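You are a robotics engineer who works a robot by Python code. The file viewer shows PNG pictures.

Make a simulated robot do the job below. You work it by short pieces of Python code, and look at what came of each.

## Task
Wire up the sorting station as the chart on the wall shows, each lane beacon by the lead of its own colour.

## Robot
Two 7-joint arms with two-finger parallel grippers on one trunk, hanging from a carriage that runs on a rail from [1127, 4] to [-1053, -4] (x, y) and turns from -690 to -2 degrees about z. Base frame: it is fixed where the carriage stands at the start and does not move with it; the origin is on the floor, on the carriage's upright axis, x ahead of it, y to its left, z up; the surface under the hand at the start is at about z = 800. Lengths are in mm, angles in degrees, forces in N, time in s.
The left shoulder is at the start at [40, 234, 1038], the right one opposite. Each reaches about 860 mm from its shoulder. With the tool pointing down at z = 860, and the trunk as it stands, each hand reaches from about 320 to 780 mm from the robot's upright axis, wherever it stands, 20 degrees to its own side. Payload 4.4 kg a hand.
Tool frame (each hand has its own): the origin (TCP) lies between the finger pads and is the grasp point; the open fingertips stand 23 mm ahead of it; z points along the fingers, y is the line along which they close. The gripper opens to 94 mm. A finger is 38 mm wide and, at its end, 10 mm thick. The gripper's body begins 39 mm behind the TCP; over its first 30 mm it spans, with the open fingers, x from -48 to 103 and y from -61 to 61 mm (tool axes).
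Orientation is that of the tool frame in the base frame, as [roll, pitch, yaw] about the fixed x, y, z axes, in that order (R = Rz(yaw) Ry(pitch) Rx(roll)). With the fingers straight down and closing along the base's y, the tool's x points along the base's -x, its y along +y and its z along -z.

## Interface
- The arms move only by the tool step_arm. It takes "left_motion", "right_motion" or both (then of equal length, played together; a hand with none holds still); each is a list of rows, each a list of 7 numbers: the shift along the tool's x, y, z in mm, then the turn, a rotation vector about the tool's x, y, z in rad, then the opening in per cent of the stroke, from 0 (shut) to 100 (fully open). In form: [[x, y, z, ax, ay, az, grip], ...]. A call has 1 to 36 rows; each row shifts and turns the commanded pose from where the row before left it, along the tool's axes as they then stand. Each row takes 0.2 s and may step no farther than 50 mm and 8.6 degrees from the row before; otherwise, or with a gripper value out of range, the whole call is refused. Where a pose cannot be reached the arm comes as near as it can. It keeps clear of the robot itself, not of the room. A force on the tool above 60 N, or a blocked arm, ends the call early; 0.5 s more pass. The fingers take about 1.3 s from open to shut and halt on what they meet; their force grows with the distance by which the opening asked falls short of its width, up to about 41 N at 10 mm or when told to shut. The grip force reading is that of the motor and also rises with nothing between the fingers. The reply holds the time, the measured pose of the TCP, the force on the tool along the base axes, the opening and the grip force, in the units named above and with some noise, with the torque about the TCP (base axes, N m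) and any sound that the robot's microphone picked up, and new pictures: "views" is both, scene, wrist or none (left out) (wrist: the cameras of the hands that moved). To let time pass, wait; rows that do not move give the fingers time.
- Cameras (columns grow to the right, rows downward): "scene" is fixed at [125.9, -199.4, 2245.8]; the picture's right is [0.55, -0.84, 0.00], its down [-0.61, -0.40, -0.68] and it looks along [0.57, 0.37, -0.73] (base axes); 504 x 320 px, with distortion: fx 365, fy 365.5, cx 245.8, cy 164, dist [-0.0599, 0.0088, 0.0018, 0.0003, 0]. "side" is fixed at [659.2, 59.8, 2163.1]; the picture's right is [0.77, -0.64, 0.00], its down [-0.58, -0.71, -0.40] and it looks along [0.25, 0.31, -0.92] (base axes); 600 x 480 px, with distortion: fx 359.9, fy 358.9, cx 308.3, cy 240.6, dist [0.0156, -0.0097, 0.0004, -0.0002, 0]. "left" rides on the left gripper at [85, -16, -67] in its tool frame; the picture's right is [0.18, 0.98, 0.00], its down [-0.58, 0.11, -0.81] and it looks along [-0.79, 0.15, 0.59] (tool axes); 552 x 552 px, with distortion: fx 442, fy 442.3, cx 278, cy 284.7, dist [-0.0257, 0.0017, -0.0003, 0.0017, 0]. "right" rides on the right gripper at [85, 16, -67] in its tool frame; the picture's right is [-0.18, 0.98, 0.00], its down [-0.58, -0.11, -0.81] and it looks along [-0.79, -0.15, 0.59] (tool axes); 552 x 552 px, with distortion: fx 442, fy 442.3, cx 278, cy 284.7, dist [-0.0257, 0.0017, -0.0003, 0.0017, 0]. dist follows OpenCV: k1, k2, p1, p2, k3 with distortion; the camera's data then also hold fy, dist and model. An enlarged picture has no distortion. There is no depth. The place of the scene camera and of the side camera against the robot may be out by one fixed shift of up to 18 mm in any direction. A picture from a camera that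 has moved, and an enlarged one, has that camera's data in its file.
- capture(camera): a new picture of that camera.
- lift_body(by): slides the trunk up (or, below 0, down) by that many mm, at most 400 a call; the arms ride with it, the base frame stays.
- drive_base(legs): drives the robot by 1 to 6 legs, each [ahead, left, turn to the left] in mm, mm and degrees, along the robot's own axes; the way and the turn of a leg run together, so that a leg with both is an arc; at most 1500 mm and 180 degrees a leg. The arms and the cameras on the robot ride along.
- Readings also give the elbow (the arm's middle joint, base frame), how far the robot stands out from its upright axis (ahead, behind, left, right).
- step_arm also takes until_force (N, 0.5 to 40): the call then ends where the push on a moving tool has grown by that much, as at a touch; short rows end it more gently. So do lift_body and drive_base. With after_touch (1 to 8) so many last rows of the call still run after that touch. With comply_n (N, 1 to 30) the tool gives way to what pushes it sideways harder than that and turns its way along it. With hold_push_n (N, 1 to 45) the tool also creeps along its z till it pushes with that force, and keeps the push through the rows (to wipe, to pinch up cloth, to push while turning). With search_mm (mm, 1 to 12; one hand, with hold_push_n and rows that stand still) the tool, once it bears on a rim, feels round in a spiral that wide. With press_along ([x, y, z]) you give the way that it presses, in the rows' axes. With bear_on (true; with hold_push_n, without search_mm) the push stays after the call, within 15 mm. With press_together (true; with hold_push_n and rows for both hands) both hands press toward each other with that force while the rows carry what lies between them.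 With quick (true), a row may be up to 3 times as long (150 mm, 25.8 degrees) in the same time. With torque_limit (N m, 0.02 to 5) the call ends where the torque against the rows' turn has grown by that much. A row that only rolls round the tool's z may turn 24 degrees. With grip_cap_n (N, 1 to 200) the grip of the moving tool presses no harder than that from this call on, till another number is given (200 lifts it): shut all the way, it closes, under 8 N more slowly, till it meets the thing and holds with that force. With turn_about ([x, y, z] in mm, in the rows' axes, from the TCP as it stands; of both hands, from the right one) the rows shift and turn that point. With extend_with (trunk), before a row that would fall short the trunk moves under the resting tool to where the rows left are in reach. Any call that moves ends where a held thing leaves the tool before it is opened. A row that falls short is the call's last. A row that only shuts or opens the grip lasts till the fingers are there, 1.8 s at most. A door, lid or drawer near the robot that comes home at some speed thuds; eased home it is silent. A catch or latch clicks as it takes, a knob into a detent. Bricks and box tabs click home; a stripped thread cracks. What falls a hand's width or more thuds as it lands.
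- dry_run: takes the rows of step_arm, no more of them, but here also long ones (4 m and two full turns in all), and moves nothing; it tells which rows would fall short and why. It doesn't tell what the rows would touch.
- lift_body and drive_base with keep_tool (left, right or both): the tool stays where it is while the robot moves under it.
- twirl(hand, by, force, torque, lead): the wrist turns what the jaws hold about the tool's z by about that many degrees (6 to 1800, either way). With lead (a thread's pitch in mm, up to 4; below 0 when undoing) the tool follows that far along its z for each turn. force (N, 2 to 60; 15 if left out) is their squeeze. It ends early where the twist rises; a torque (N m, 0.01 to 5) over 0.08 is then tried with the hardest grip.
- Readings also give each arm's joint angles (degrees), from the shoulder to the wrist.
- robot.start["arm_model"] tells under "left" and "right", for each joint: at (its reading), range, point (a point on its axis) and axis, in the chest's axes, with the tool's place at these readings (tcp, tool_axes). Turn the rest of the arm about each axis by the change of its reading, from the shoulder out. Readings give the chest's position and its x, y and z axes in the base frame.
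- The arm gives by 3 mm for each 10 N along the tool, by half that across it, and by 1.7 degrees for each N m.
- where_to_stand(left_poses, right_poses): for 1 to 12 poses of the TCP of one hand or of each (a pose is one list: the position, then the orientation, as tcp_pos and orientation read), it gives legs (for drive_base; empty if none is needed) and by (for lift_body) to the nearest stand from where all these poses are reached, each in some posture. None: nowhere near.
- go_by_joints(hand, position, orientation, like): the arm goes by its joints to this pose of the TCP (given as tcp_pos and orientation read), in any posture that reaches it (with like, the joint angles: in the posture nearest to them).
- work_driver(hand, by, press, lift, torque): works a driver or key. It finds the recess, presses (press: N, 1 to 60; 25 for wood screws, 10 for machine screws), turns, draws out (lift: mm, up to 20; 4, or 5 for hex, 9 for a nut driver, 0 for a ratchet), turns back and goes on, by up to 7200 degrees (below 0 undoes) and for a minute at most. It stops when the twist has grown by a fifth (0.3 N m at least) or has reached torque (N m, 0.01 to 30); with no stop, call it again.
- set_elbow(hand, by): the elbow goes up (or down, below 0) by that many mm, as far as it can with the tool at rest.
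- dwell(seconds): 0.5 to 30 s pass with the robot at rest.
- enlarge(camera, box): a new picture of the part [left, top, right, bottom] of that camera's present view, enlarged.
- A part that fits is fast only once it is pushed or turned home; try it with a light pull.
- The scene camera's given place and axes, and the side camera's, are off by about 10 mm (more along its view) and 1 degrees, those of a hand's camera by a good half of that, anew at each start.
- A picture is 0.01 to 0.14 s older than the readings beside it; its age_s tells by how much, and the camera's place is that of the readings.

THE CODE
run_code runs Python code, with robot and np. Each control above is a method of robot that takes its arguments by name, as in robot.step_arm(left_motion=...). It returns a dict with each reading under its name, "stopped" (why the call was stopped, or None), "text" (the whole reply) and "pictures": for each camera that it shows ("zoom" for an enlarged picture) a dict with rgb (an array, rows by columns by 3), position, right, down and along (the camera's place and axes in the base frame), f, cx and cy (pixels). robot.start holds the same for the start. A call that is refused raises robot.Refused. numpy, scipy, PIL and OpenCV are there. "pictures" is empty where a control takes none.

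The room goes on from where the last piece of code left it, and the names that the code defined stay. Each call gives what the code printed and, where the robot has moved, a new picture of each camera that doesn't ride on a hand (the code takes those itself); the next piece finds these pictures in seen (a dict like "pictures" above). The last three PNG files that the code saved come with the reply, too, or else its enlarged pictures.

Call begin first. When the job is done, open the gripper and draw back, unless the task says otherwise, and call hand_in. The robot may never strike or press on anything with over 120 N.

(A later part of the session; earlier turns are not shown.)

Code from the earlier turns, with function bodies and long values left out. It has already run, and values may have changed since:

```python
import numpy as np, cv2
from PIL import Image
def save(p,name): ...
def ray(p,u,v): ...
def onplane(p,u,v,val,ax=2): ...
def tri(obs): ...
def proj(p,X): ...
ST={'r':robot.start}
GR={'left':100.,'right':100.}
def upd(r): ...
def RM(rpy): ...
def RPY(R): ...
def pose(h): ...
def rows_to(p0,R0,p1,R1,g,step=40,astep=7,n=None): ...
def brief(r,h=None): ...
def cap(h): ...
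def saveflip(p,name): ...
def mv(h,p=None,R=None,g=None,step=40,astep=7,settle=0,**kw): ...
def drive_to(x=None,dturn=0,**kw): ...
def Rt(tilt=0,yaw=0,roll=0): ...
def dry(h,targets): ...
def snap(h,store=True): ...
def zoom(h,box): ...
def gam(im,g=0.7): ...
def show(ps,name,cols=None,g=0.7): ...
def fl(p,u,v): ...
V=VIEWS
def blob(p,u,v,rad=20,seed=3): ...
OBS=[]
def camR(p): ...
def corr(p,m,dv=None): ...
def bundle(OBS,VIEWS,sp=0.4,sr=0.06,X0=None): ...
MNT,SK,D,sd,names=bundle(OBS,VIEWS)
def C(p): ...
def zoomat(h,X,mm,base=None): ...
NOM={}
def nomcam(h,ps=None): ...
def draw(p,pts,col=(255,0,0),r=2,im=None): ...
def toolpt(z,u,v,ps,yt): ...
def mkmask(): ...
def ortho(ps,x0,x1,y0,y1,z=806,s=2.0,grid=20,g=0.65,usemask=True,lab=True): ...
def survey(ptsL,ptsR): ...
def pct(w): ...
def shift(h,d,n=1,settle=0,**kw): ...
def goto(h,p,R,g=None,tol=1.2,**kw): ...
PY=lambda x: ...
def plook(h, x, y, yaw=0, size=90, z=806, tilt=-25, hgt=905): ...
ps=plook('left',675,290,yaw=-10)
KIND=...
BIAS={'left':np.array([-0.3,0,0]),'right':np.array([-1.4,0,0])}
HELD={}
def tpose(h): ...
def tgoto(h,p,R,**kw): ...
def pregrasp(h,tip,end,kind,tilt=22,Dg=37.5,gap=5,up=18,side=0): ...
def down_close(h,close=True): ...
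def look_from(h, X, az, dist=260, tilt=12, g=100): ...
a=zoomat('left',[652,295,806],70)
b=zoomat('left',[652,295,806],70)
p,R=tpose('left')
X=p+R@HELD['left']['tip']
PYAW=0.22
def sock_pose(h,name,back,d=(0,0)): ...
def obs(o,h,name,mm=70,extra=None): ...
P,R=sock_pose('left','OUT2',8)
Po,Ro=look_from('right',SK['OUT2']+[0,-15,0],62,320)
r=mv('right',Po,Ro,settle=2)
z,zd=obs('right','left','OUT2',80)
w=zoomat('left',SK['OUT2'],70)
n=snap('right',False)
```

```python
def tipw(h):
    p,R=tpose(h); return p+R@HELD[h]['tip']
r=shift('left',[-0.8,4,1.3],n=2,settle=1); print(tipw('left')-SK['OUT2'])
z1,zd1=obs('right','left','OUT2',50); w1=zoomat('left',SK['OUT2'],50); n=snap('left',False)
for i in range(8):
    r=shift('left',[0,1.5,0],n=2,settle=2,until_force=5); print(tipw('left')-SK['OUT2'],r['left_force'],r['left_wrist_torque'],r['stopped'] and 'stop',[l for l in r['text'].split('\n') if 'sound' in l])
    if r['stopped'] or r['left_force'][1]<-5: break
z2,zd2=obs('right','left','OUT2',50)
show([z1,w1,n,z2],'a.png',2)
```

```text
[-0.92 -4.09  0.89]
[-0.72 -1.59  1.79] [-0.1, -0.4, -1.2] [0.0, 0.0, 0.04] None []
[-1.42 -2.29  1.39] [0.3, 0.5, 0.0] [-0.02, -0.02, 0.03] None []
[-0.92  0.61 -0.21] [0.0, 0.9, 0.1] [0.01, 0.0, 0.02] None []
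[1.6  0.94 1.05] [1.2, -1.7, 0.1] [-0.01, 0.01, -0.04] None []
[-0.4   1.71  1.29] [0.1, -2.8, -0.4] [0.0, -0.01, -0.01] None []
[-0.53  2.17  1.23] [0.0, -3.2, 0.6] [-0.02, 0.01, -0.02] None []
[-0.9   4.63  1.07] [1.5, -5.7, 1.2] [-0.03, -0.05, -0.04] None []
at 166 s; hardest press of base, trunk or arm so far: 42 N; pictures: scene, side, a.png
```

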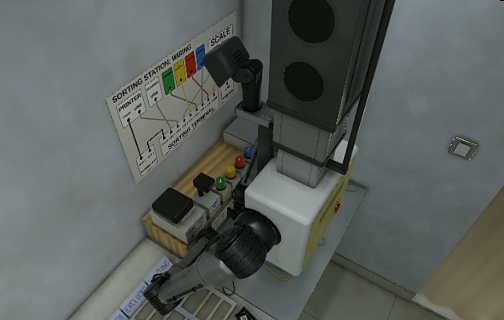

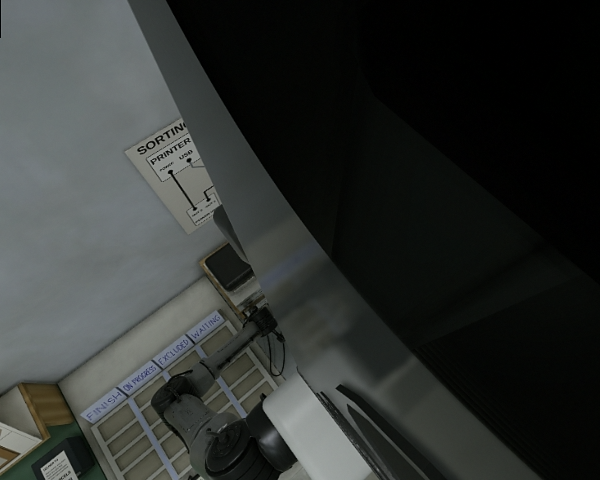

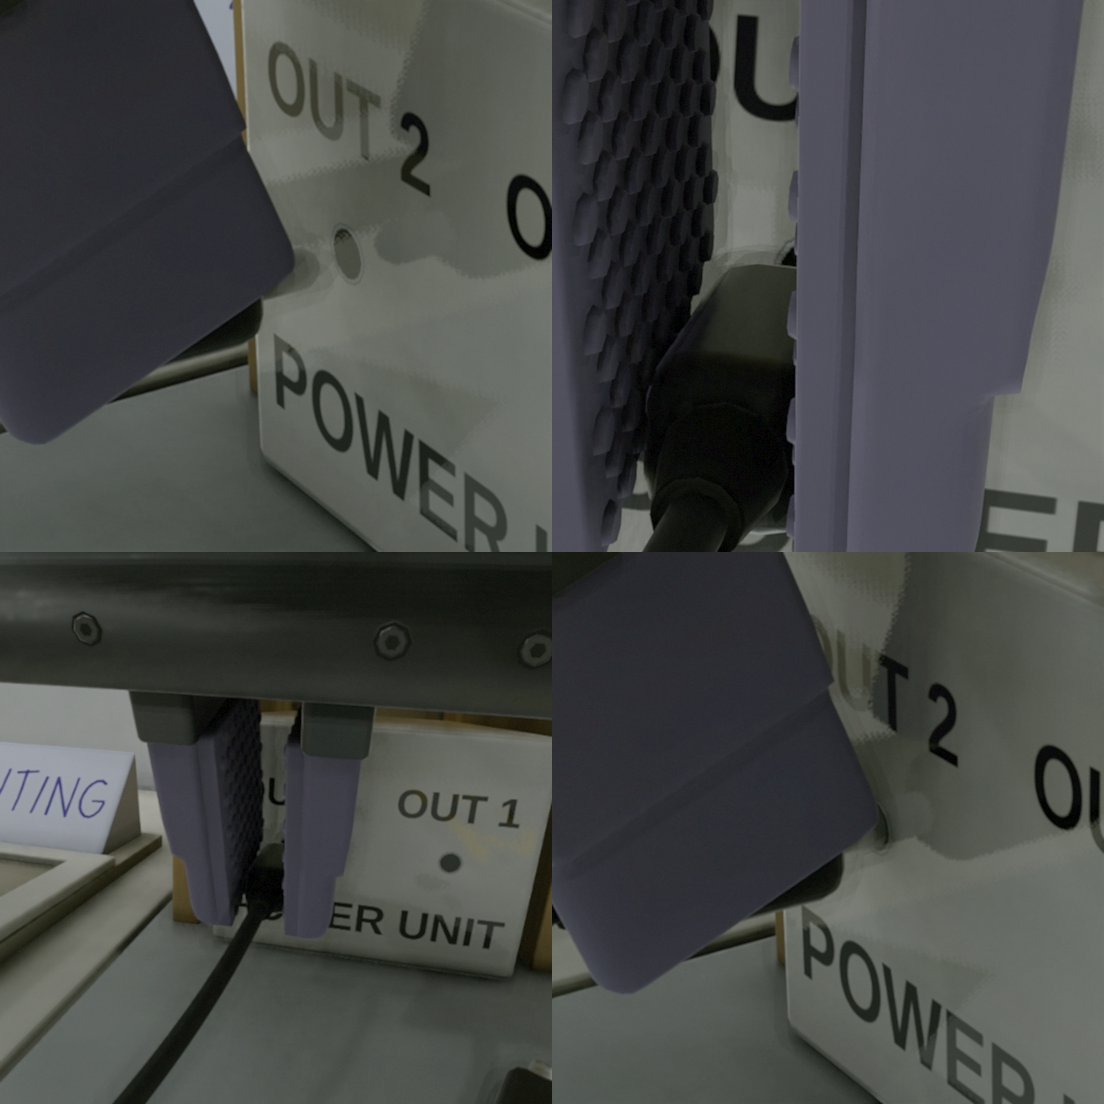

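```python
def extra(r):
    return [l for l in r['text'].split('\n') if not any(l.startswith(k) for k in ('t:','left_','right_','trunk','robot x','stands','chest'))]
for i in range(9):
    r=shift('left',[0,1.2,0],n=1,settle=2); print(tipw('left')-SK['OUT2'],r['left_force'],r['left_wrist_torque'],r['left_width'],extra(r))
    if r['stopped'] or r['left_force'][1]<-20: break
z2,zd2=obs('right','left','OUT2',50); w=zoomat('left',SK['OUT2'],60)
show([z2,w],'a.png',2)
```

```text
[-0.13  4.23  1.77] [0.8, -6.5, 1.9] [-0.07, -0.01, -0.05] 11.5 ["left joints allow a turn about the tool's z of: [300.0, -150.0]", 'hardest press of base, trunk or arm so far: 42 N']
[-0.13  4.5   1.7 ] [1.2, -6.4, 2.1] [-0.04, 0.02, -0.01] 11.5 ["left joints allow a turn about the tool's z of: [300.0, -150.0]", 'hardest press of base, trunk or arm so far: 42 N']
[0.78 5.16 2.74] [-0.2, -8.6, 3.2] [-0.12, -0.02, -0.03] 11.5 ["left joints allow a turn about the tool's z of: [300.0, -150.0]", 'hardest press of base, trunk or arm so far: 42 N']
[0.78 5.36 2.74] [-0.1, -9.5, 4.1] [-0.05, 0.02, -0.01] 11.5 ["left joints allow a turn about the tool's z of: [300.0, -150.0]", 'hardest press of base, trunk or arm so far: 42 N']
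[0.83 5.62 2.68] [0.5, -11.1, 3.1] [-0.13, -0.01, -0.03] 11.5 ["left joints allow a turn about the tool's z of: [300.0, -150.0]", 'hardest press of base, trunk or arm so far: 42 N']
[-0.22  5.42  1.88] [0.3, -11.1, 4.1] [-0.14, 0.02, 0.02] 11.5 ["left joints allow a turn about the tool's z of: [300.0, -150.0]", 'hardest press of base, trunk or arm so far: 42 N']
[0.08 8.76 0.74] [0.2, -9.4, 3.5] [-0.08, -0.03, -0.02] 11.5 ["left joints allow a turn about the tool's z of: [300.0, -150.0]", 'heard: snap', 'hardest press of base, trunk or arm so far: 42 N']
[0.02 9.1  0.7 ] [1.9, -10.1, 3.4] [-0.01, -0.01, 0.02] 11.5 ["left joints allow a turn about the tool's z of: [300.0, -150.0]", 'hardest press of base, trunk or arm so far: 42 N']
[0.17 8.81 0.59] [-0.4, -13.3, 4.1] [0.19, -0.01, 0.05] 11.5 ["left joints allow a turn about the tool's z of: [300.0, -150.0]", 'hardest press of base, trunk or arm so far: 42 N']
at 172 s; hardest press of base, trunk or arm so far: 42 N; pictures: scene, side, a.png
```

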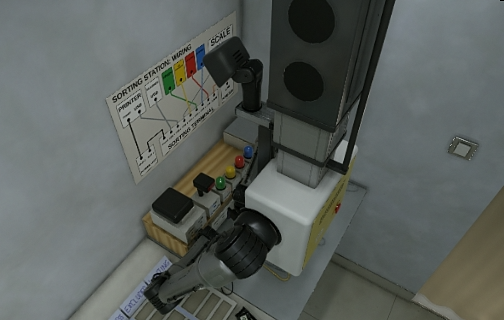

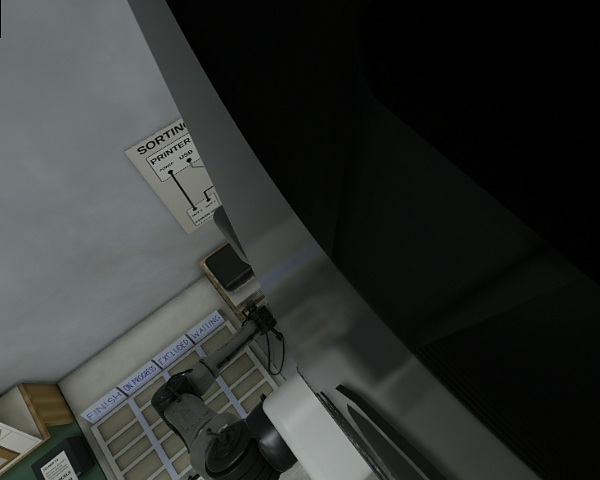

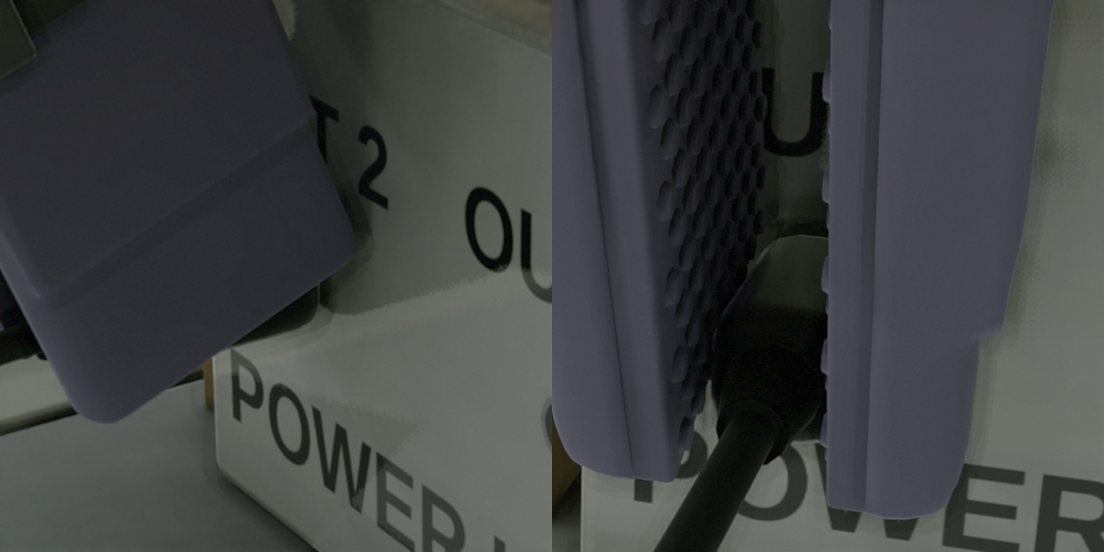

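```python
def heard(r): return [l for l in r['text'].split('\n') if l.startswith('heard')]
def relax(h,name,target=0.0,verbose=True,it=8):
    for i in range(it):
        F=np.array(ST['r'][h+'_force'])-[0,target,0]
        if np.abs(F).max()<1.3 and i>0: break
        d=np.clip(F*[0.15,0.35,0.15],-3,3)
        r=shift(h,d,n=1,settle=3)
        if verbose: print('  relax',d,tipw(h)-SK[name],r[h+'_force'],heard(r))
    return ST['r']
def opengrip(h,w):
    GR[h]=pct(w); return upd(robot.step_arm(**{h+'_motion':[[0,0,0,0,0,0,GR[h]]]*3}))
relax('left','OUT2'); relax('left','OUT2',2.5)
relax('left','OUT2',-1)
r=opengrip('left',21); brief(r,'left')
r=shift('left',[0,-12,30],n=3,until_force=4); r=shift('left',[0,-25,25],n=2); brief(r,'left')
z=zoomat('right',SK['OUT2']+[0,-15,0],70); n=snap('left',False)
show([z,n],'a.png')
```

```text
relax [-0.06 -3.    0.61] [0.05 8.84 0.66] [0.7, -7.1, -0.5] []
  relax [ 0.1  -2.48 -0.07] [0.05 8.84 0.66] [1.7, -4.1, -2.4] []
  relax [ 0.26 -1.43 -0.36] [0.17 8.81 0.59] [1.6, -1.1, -2.0] []
  relax [ 0.24 -0.39 -0.3 ] [0.17 8.74 0.55] [-0.2, -1.6, -0.3] []
  relax [-0.03 -0.56 -0.04] [0.17 8.74 0.55] [-0.8, 0.3, -0.4] []
  relax [-0.12 -0.77 -0.06] [0.11 8.78 0.52] [1.0, 3.4, 0.1] []
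  relax [0.15 1.54 0.01] [0.11 8.74 0.56] [-0.1, -0.6, 0.6] []
left p [669.3 374.  863. ] o [179.6  21.9 -90.1] F [-0.4  0.1 -0.4] w 20.7 gf 0.0 elb [ 376.   257.3 1148.8] q [ 37  23 -96  92  14 -69  91]
left p [668.7 338.5 917.5] o [179.6  22.  -90.1] F [0.  0.9 0.5] w 20.7 gf 0.0 elb [ 351.8  252.2 1158.1] q [ 37  27 -96 107  13 -80  93]
at 182 s; hardest press of base, trunk or arm so far: 42 N; pictures: scene, side, a.png
```

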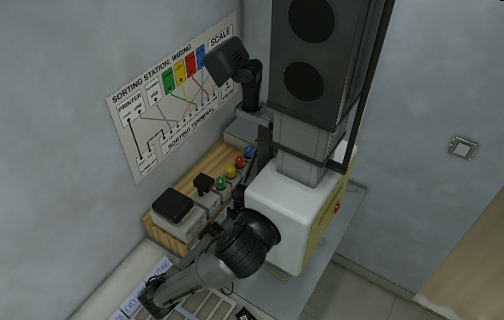

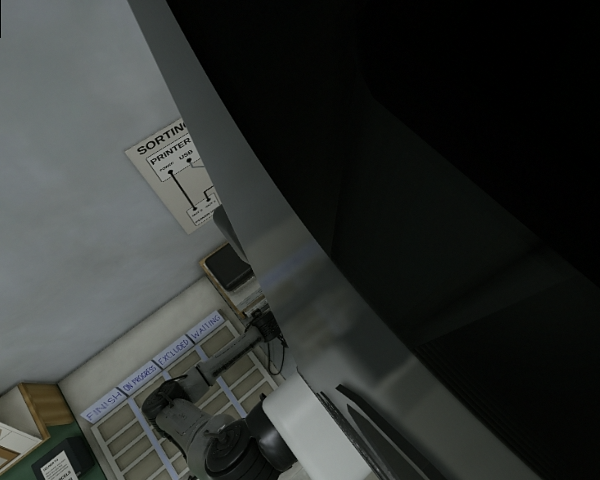

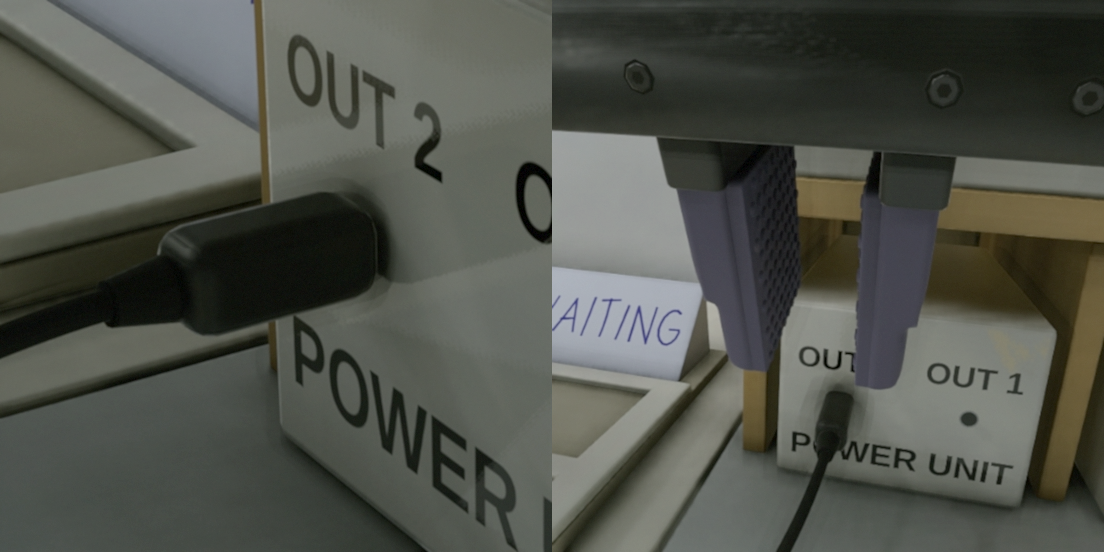

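```python
mv('right',[1000,280,1000],Rt(0,0))
mv('left',[680,260,960],Rt(0,-8),g=100)
ps=survey([([700,230,1000],Rt(-28,-8)),([700,110,1000],Rt(-28,-8))],[])
side=zoomat('left',[680,200,810],300)
Image.fromarray(ortho(ps,600,860,20,410,s=2.0,grid=50)).save('a.png')
r=mv('right',[950,230,900],Rt(12,80),settle=2); show([snap('right',False)],'b.png')
```

```text
left [701.0, 231.0, 998.3] [386.2, 275.2, 1161.2] [179.9, -27.8, -97.8]
left [699.5, 110.7, 999.8] [384.0, 229.6, 1126.5] [179.9, -27.7, -97.7]
at 192 s; hardest press of base, trunk or arm so far: 42 N; pictures: scene, side, a.png, b.png
```

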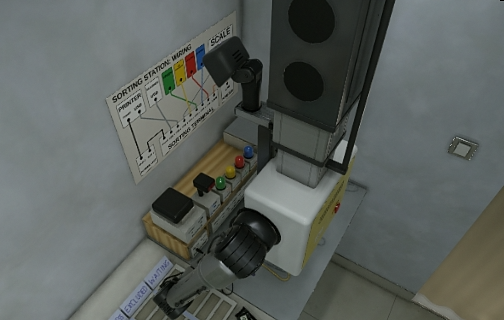

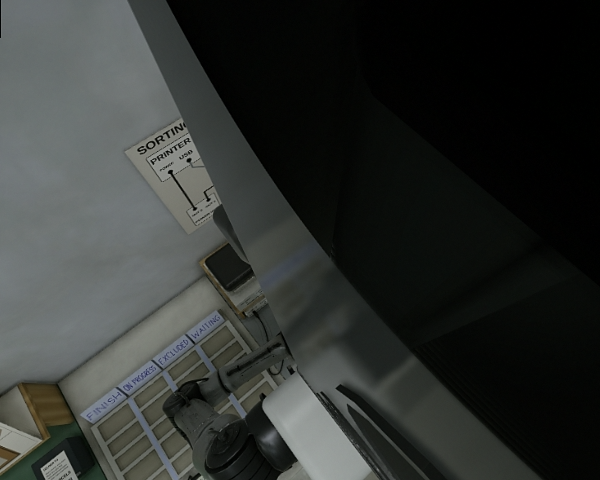

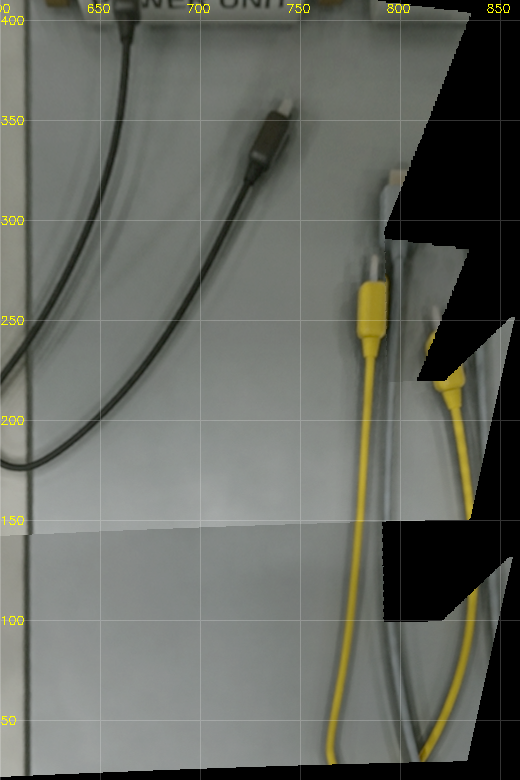

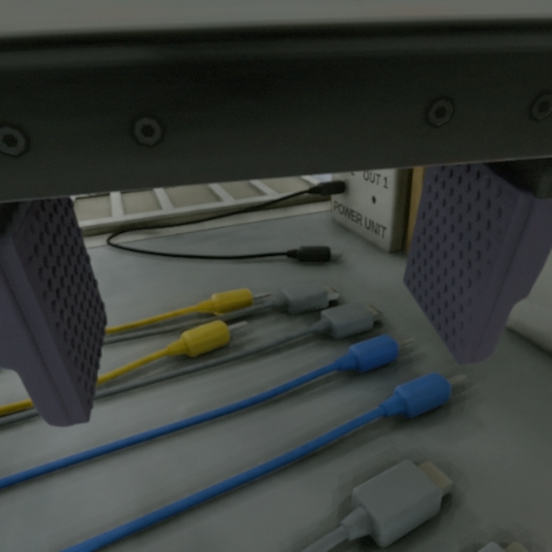

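```python
mv('right',[1000,280,1000],Rt(0,0))
def plan(h,x,y,yaw=-10,size=80,s=7,name='a.png',**kw):
    ps=plook(h,x,y,yaw=yaw,size=size,**kw)
    Image.fromarray(ortho(ps,x-size/2,x+size/2,y-size/2,y+size/2,s=s,grid=10)).save(name); return ps
ps=plan('left',735,338,yaw=-20,hgt=915); brief(ST['r'],'left')
```

```text
left p [733.1 272.6 915.2] o [-179.8  -25.2 -110.3] F [-0.3  0.1 -0.3] w 94.3 gf 0.0 elb [ 448.6  282.7 1149.2] q [ 40  12 -93  89  64 -90  61]
at 196 s; hardest press of base, trunk or arm so far: 42 N; pictures: scene, side, a.png
```

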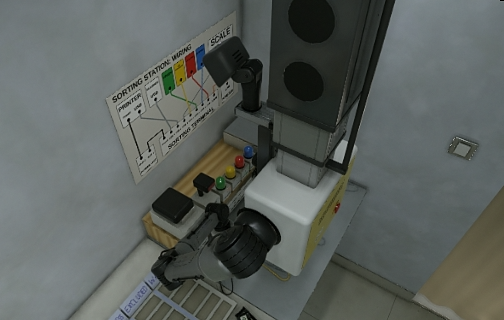

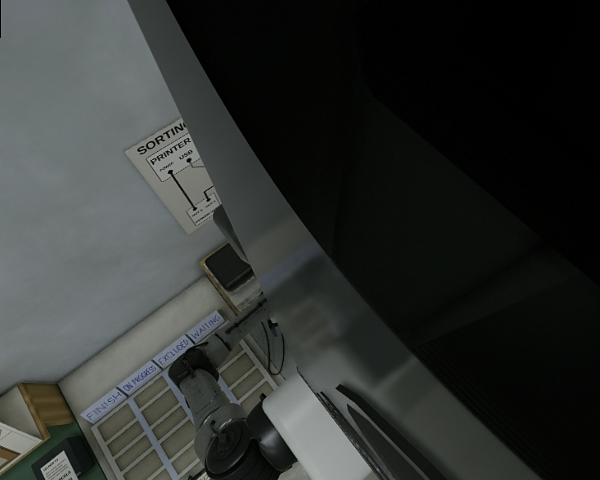

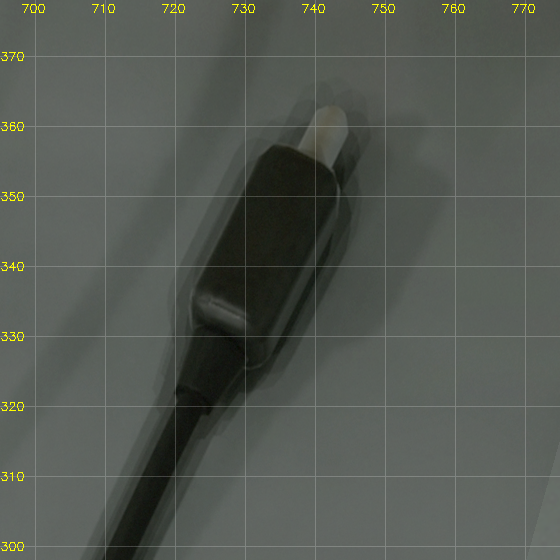

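```python
def boxpts(x0,x1,y0,y1,z0,z1,st=6):
    g=[np.linspace(a,b,max(2,int(abs(b-a)/st)+1)) for a,b in ((x0,x1),(y0,y1),(z0,z1))]
    return np.array(np.meshgrid(*g)).reshape(3,-1).T
def cyl(r,z0,z1):
    return np.array([[r*np.cos(a),r*np.sin(a),z] for a in np.linspace(0,6.28,24) for z in np.linspace(z0,z1,8)])
def gparts(h,w):
    s=1 if h=='right' else -1
    f=np.vstack([boxpts(-19,19,w/2,w/2+10,0,22,4),boxpts(-19,19,w/2,w/2+15,-39,0,4)]); 
    return dict(fing=np.vstack([f,f*[1,-1,1]]),hous=boxpts(-27,27,-61,61,-62,-39),box=boxpts(-47.5,-27,-20,20,-82,-49.5),body=np.vstack([cyl(40,-110,-62),cyl(55,-200,-115)]),cam=boxpts(75,103,s*16-25,s*16+25,-90,-52))
DONE=['OUT2']
def clear(h,p,R,w=94,skip=()):
    out={}
    for n,Q in gparts(h,w).items():
        W=Q@R.T+p
        d={'table':(W[:,2]-800).min(),'wall':(1408-W[:,0]).min()}
        top=np.where((W[:,0]>780)&(W[:,0]<860),1095,1060)
        d['panel']=np.maximum(np.maximum(PY(W[:,0])-W[:,1],W[:,2]-top),620-W[:,0]).min()
        for k in DONE:
            if k in skip: continue
            E=np.abs(W-(SK[k]+[0,-20,0]))-[9,20,7]; d[k]=np.linalg.norm(np.maximum(E,0),axis=1).min()
        for k,v in d.items():
            if v<8 and not(n=='fing' and k=='table'): out[n+'-'+k]=round(float(v),1)
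    return out
def gpose(tip,end,kind,tilt=22,Dg=37.5):
    k=KIND[kind]; tip=np.array([*tip,0.]); end=np.array([*end,0.]); d=(tip-end)/np.linalg.norm(tip-end)
    R=Rt(tilt,np.degrees(np.arctan2(d[1],d[0]))-90); c=tip-(k['nose']+Dg)*d; c[2]=800.5
    return c-R@[19,0,22],R
def pick(h,tip,end,kind,tilt=22,Dg=37.5,gap=5,side=0,lift=25):
    P,R=gpose(tip,end,kind,tilt,Dg); cl=clear(h,P,R,KIND[kind]['w']+2*gap); print('clear',cl)
    assert all(v>1 for v in cl.values())
    pregrasp(h,tip,end,kind,tilt,Dg,gap,side=side)
    H=HELD[h]; X=H['tipw']-H['d']*20
    # average the lateral error over a few small steps down
    es=[tpose(h)[0]-H['P']]
    for i in range(2):
        r=shift(h,[0,0,-1.5],settle=1); es.append(tpose(h)[0]-H['P'])
    e=np.mean(es,0); shift(h,[-e[0]*.8,-e[1]*.8,0],settle=1)
    a=zoomat(h,X,70)
    r=down_close(h)
    b=zoomat(h,X,70)
    if 'tip' in H and lift:
        r=shift(h,[0,0,lift],n=5,settle=1,until_force=5); print('lifted',r[h+'_force'],r[h+'_width'],r['stopped'])
    return [a,b]
def carry(h,pts,uf=5):
    # pts: list of (tip position, R)
    for X,R in pts:
        P=np.array(X,float)-R@HELD[h]['tip']-BIAS[h]
        r=mv(h,P,R,step=5,astep=3,until_force=uf) if uf else mv(h,P,R,step=15,astep=4)
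        if r['stopped']: brief(r,h); return False
    return True
def approach(h,name,d=(0,0),back=5):
    P,R=sock_pose(h,name,0,d); print('clear at home',clear(h,P+[0,KIND[HELD[h]['kind']]['nose']-0.5,0],R,KIND[HELD[h]['kind']]['w']+8))
    P,R=sock_pose(h,name,back+16,d); r=tgoto(h,P,R,step=10)
    tgt=SK[name]+[d[0],-back,d[1]]; es=[tipw(h)-tgt+[0,16,0]]
    for i in range(4):
        r=shift(h,[0,4,0],settle=1); es.append(tipw(h)-tgt+[0,12-4*i,0])
    e=np.mean(es,0); r=shift(h,-e,settle=2); print('err was',e,'F',r[h+'_force'],'o',r[h+'_orientation'])
    return r
ims=pick('left',(743.3,362.8),(722.4,320.5),'barrel')
Rs=sock_pose('left','PPOW',0)[1]
ok=carry('left',[([720,350,880],Rt(22,-12)),([668,365,976],Rs)])
if ok: approach('left','PPOW')
Po,Ro=look_from('right',SK['PPOW']+[0,-15,0],62,320); print(Po,clear('right',Po,Ro))
mv('right',Po+[60,0,0],Ro,g=100); r=mv('right',Po,Ro,settle=2); brief(r)
z,zd=obs('right','left','PPOW',60); n=snap('left',False)
show(ims+[zd,draw(n,[SK['PPOW'],SK['PUSB']],(0,255,0),1)],'a.png',2)
```

```text
clear {}
touch True off [0.67 0.63 0.38] F [-0.2, -0.7, 1.0]
w 11.7 gf 40.9 F [-0.4, 0.3, 0.7] tip in tool [-26.24   0.    33.4 ]
lifted [1.3, -0.2, -0.5] 11.7 None
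clear at home {'fing-panel': 2.1, 'box-panel': 2.3}
err was [0.55 0.29 1.31] F [-0.4, 0.1, 0.9] o [179.8, 22.0, -90.0]
[ 835.95  297.37 1060.66] {}
left p [666.3 359.3 997.7] o [179.8  22.  -90. ] F [ 0.2  0.1 -0.1] w 11.7 gf 41.4 elb [ 342.3  261.4 1170.7] q [ 39  29 -87 117  18 -89  87]
right p [ 835.4  295.7 1062.1] o [-180.    11.8  -18.7] F [ 0.1 -0.5 -0.9] w 94.1 gf 0.1 elb [1185.3  313.5 1292.6] q [  64   40 -108  133   46  -70   29]
at 222 s; hardest press of base, trunk or arm so far: 42 N; pictures: scene, side, a.png
```

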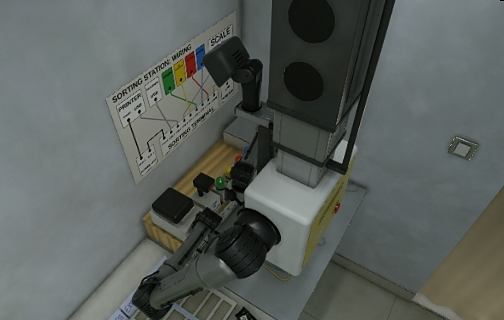

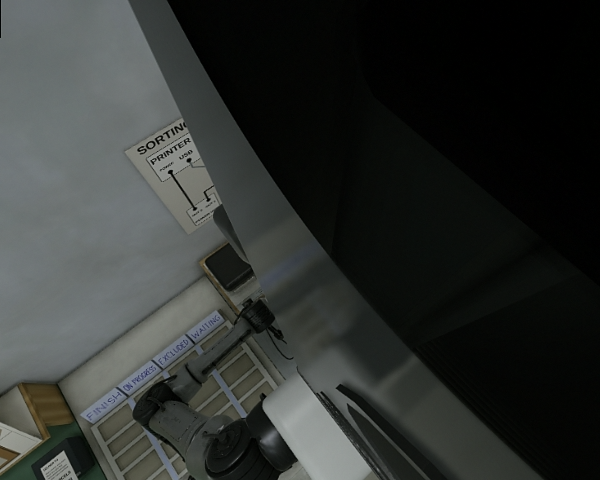

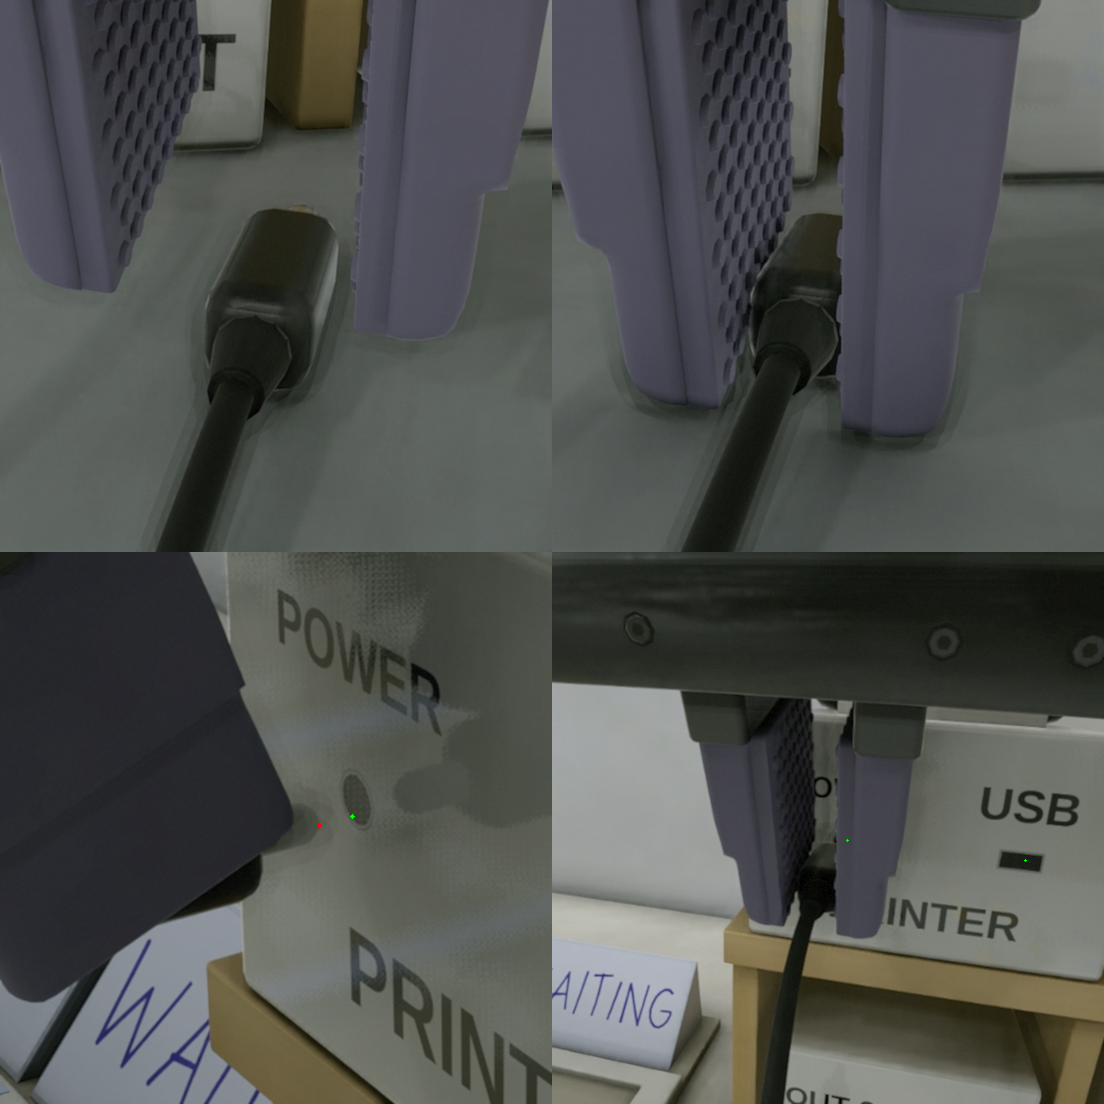

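```python
def push(h,name,fmax=26,verbose=False):
    nose=KIND[HELD[h]['kind']]['nose']; snapped=False; log=[]; after=0; state='?'
    for i in range(45):
        F=np.array(ST['r'][h+'_force']); dep=(tipw(h)-SK[name])[1]
        st=2.0 if dep<-3 else 1.3
        lat=np.clip([F[0],0,F[2]],-6,6)*0.1*(dep>1.5)*(np.abs([F[0],0,F[2]])>1.5)
        r=shift(h,np.array([0,st,0])+lat,settle=2); F=np.array(r[h+'_force']); e=tipw(h)-SK[name]; hd=heard(r)
        log.append(f"{e[1]:.1f}/{-F[1]:.0f}"+('*'+hd[0] if hd else ''))
        if verbose: print(e,F,hd)
        if hd: snapped=True
        if r['stopped']: state='stopped'; break
        if e[1]<1.8 and -F[1]>8: state='miss'; break
        if snapped:
            after+=1
            if after>=3 and -F[1]>12: state='home'; break
        if -F[1]>fmax: state='force'; break
    print(' '.join(log)); print(state,'tip',e,'F',F,'w',r[h+'_width']); return state
def release(h,name,pull=2.5,gap=4,out=((0,-12,30),(0,-25,20))):
    d0=(tipw(h)-SK[name])[1]
    relax(h,name,verbose=False); 
    r=relax(h,name,pull,verbose=False); print('pull',r[h+'_force'],'moved',round((tipw(h)-SK[name])[1]-d0,2),heard(r))
    r=relax(h,name,-1,verbose=False); print('rest',tipw(h)-SK[name],r[h+'_force'])
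    r=opengrip(h,KIND[HELD[h]['kind']]['w']+2*gap)
    if name not in DONE: DONE.append(name)
    for d in out:
        r=shift(h,d,n=int(np.linalg.norm(d)/5)+1,until_force=4)
        if r['stopped']: print('release stop',r[h+'_force']); return r
    return r
shift('left',[-0.7,0,0.5],settle=1)
s=push('left','PPOW')
if s=='home': release('left','PPOW')
z=zoomat('right',SK['PPOW']+[0,-15,0],70); n=snap('right',False)
show([z,n],'a.png')
```

```text
-3.2/-0 -0.7/0 0.5/1 0.7/2 1.1/3 3.3/2 3.5/5 3.7/6 5.0/8 5.4/9 4.6/10 4.8/12 6.4/13 9.7/10*heard: snap 11.5/10 11.5/12 11.5/14
home tip [ 0.04 11.54  0.77] F [  0.6 -14.2   1.7] w 11.7
pull [0.5, 2.4, -0.4] moved -0.03 []
rest [ 0.02 11.57  0.85] [-0.2, 0.2, 0.3]
at 246 s; hardest press of base, trunk or arm so far: 42 N; pictures: scene, side, a.png
```

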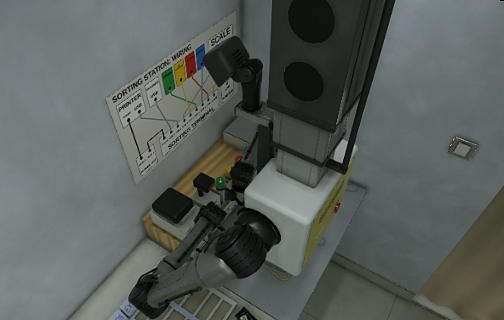

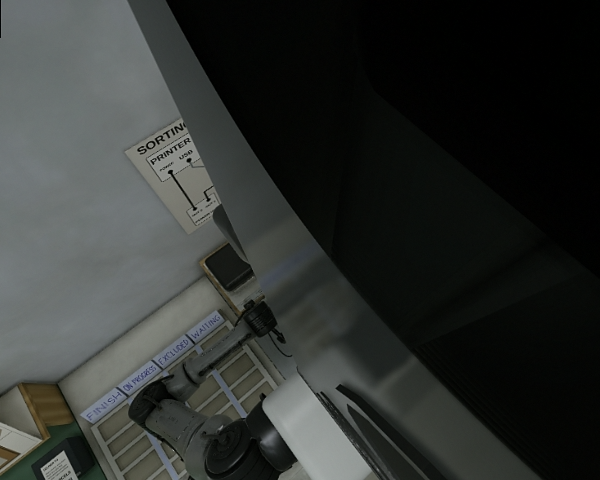

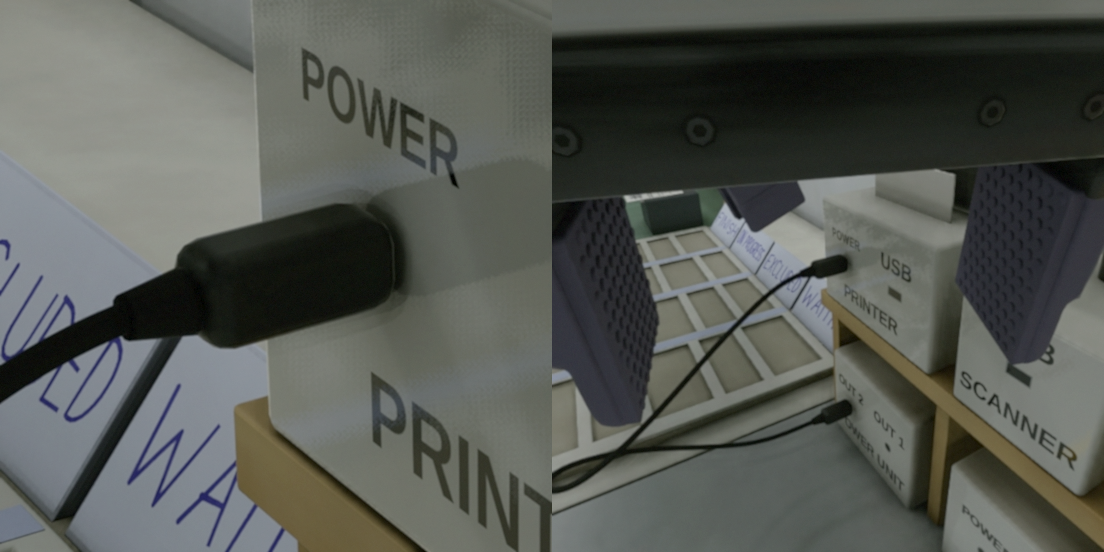

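```python
mv('right',[1000,280,1040],Rt(0,0))
mv('left',[680,250,1080],Rt(0,0),g=100)
T=[([720,160,1050],Rt(-28,-8)),([720,0,1020],Rt(-28,-8)),([880,0,1020],Rt(-28,-8)),([820,160,1050],Rt(-28,-8)),([620,160,1080],Rt(-10,-8))]
U=[([1000,170,1050],Rt(-28,8)),([1050,0,1020],Rt(-28,8)),([1260,0,1020],Rt(-25,5)),([1250,170,1050],Rt(-25,5))]
dry('left',T); dry('right',U)
```

```text
left hand would fall short: row 15 (row 15: joint 4 at its end (1 is at the shoulder); short by 4.0 mm and 0.0 degrees; the last pose is in reach with the trunk moved by 50.0 mm; with extend_with the robot looks for a place from which the rows are in reach)
every row is in reach
at 250 s; hardest press of base, trunk or arm so far: 42 N; pictures: scene, side
```

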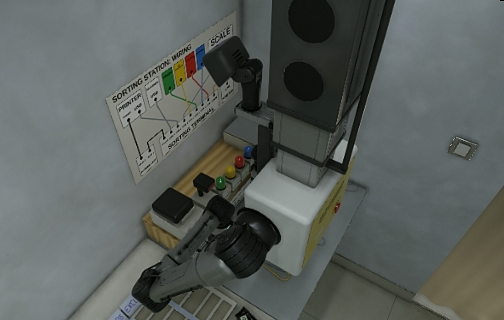

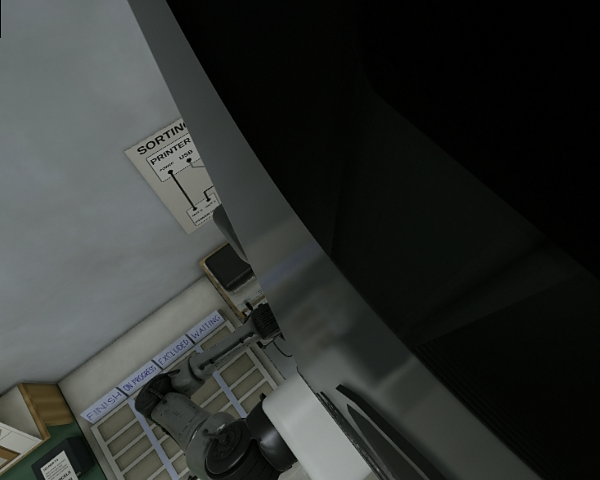

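```python
r=upd(robot.lift_body(by=50)); print(r['chest position'])
T=[([720,160,1050],Rt(-28,-8)),([700,-30,1020],Rt(-28,-8)),([860,-30,1020],Rt(-28,-8)),([820,160,1050],Rt(-28,-8)),([600,200,1080],Rt(-10,-8))]
U=[([1000,170,1050],Rt(-28,8)),([1050,-30,1020],Rt(-28,8)),([1260,-30,1020],Rt(-25,5)),([1250,170,1050],Rt(-25,5))]
dry('left',T); dry('right',U)
PS=survey(T,U)
Image.fromarray(ortho(PS,560,1430,-130,410,s=1.6,grid=50,z=803)).save('a.png')
```

```text
[730.3, 3.0, 1488.0]
every row is in reach
every row is in reach
left [719.9, 158.5, 1050.2] [402.9, 245.8, 1185.2] [180.0, -28.0, -98.3]
left [699.5, -29.4, 1018.5] [397.7, 145.9, 1140.7] [-179.9, -27.9, -97.7]
left [861.8, -29.2, 1022.1] [559.6, 132.6, 1128.0] [179.9, -28.0, -98.1]
left [818.8, 158.8, 1050.8] [500.6, 236.1, 1161.5] [179.9, -28.0, -98.1]
left [599.1, 200.6, 1079.1] [274.5, 218.6, 1237.9] [-179.9, -9.8, -97.5]
right [999.8, 169.2, 1050.9] [1275.9, 196.2, 1341.5] [179.5, -28.1, -81.9]
right [1049.4, -29.7, 1019.4] [1308.4, 94.7, 1342.4] [-180.0, -27.9, -81.9]
right [1259.2, -30.4, 1020.7] [1339.3, 25.3, 1482.9] [-179.7, -25.2, -84.9]
right [1251.5, 171.9, 1050.9] [1336.2, 59.3, 1455.6] [179.8, -25.0, -85.4]
at 267 s; hardest press of base, trunk or arm so far: 42 N; pictures: scene, side, a.png
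```

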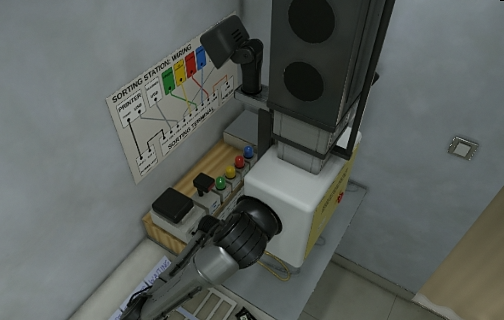

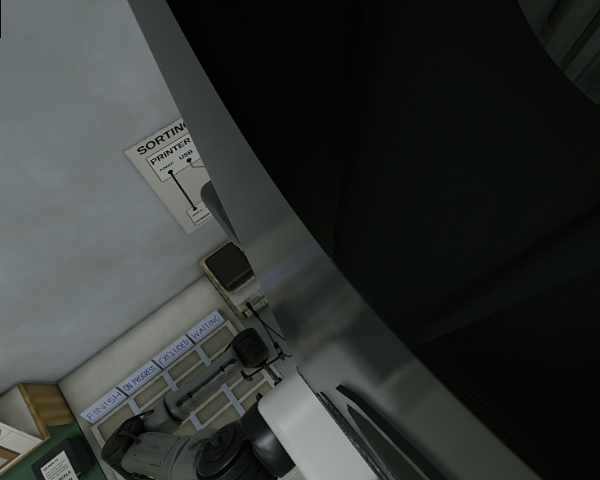

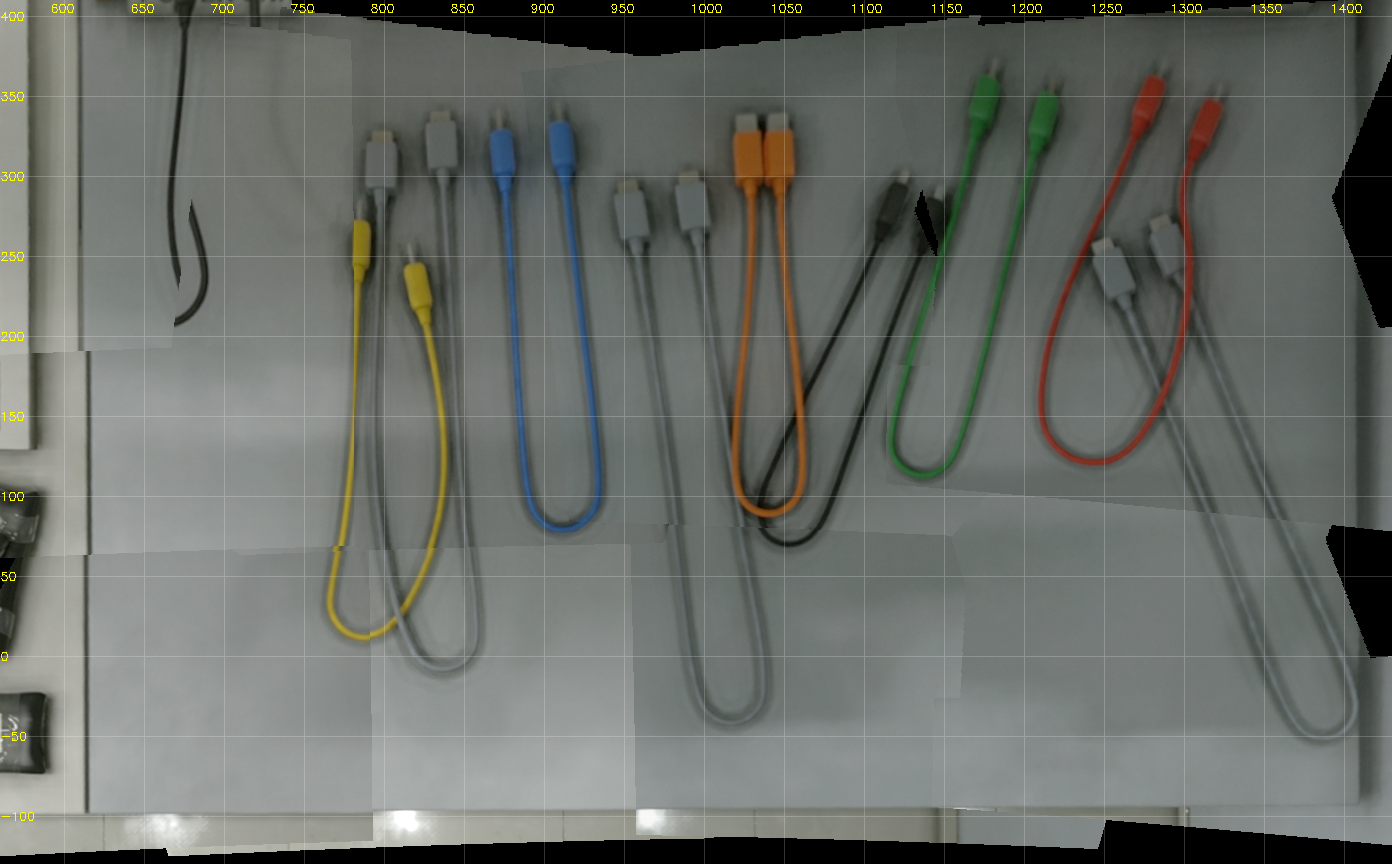

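```python
mv('left',[450,200,1050],Rt(0,0))
r=upd(robot.lift_body(by=70)); print(r['chest position'])
def cgrab(h,xy,yaw,w=15,cap=15,tilt=0):
    R=Rt(tilt,yaw); P=np.array([*xy,800.])-R@[0,0,22]; P[2]+=19*abs(np.sin(np.radians(tilt)))
    p0,_=tpose(h)
    mv(h,np.array([P[0],P[1],max(P[2]+70,min(p0[2],P[2]+150))])-BIAS[h],R,g=pct(w))
    tgoto(h,P+[0,0,22],R); a=zoomat(h,[*xy,802],80)
    r=shift(h,[0,0,-16],n=4,until_force=4)
    if not r['stopped']: r=shift(h,[0,0,-11],n=11,until_force=3)
    off=tpose(h)[0]-P; print('touch',bool(r['stopped']),off)
    if off[2]>3: print('not closed'); return [a,zoomat(h,[*xy,802],80)]
    GR[h]=0; r=upd(robot.step_arm(**{h+'_motion':[[0,0,0,0,0,0,0]]*4},grip_cap_n=cap))
    print('w',r[h+'_width'],'gf',r[h+'_grip_force'])
    return [a,zoomat(h,[*xy,802],80)]
mv('right',[1100,130,1000],Rt(0,-20))
ims=cgrab('right',(1086,112),-21)
show(ims,'a.png')
dry('right',[([1115,-40,860],Rt(0,-10)),([1110,0,1100],Rt(0,0)),([757,200,1100],Rt(0,0)),([757,100,830],Rt(0,0))])
```

```text
[730.4, 3.0, 1555.7]
touch True [4.1 0.5 0.5]
w 3.4 gf 16.4
every row is in reach
at 279 s; hardest press of base, trunk or arm so far: 42 N; pictures: scene, side, a.png
```

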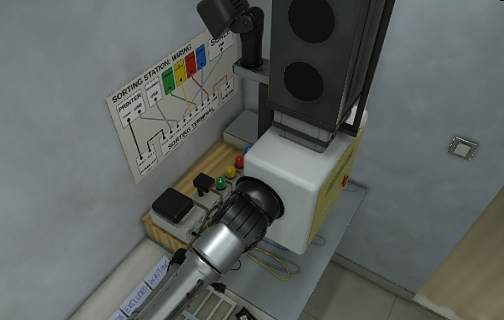

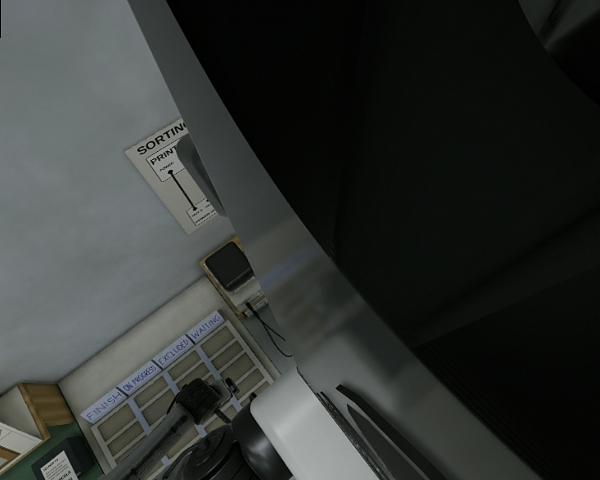

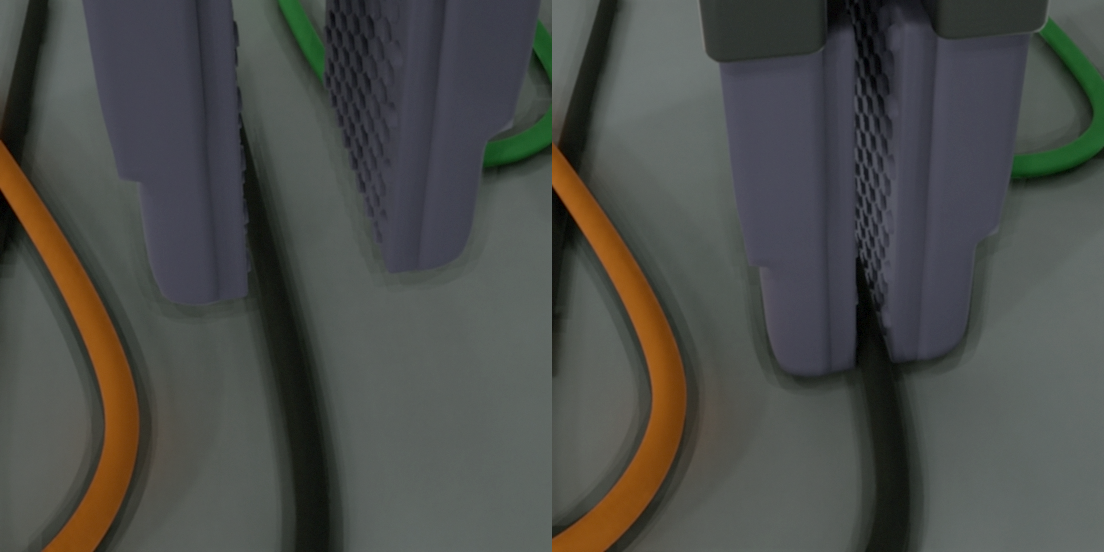

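```python
mv('left',[700,20,1000],Rt(10,-75),g=100)
def tm(h,p,R=None,uf=None,step=12,astep=4):
    r=mv(h,np.array(p,float)-BIAS[h],R,step=step if not uf else 5,astep=astep,**({'until_force':uf} if uf else {})); return r
tm('right',[1100,40,828],Rt(0,-15)); a=snap('left',False)
tm('right',[1110,-50,850],Rt(0,-5)); b=snap('left',False); c=snap('right',False)
r=tm('right',[1110,-40,960],Rt(0,0)); d=snap('left',False); brief(r,'right')
show([a,b,c,d],'a.png',2)
```

```text
right p [1111.8  -40.4  961.2] o [-179.8   -0.1  -90. ] F [ 0.   0.4 -0.5] w 3.4 gf 16.6 elb [1299.1   18.9 1384.8] q [ -7  67 -94 107 -17 -42 104]
at 288 s; hardest press of base, trunk or arm so far: 42 N; pictures: scene, side, a.png
```

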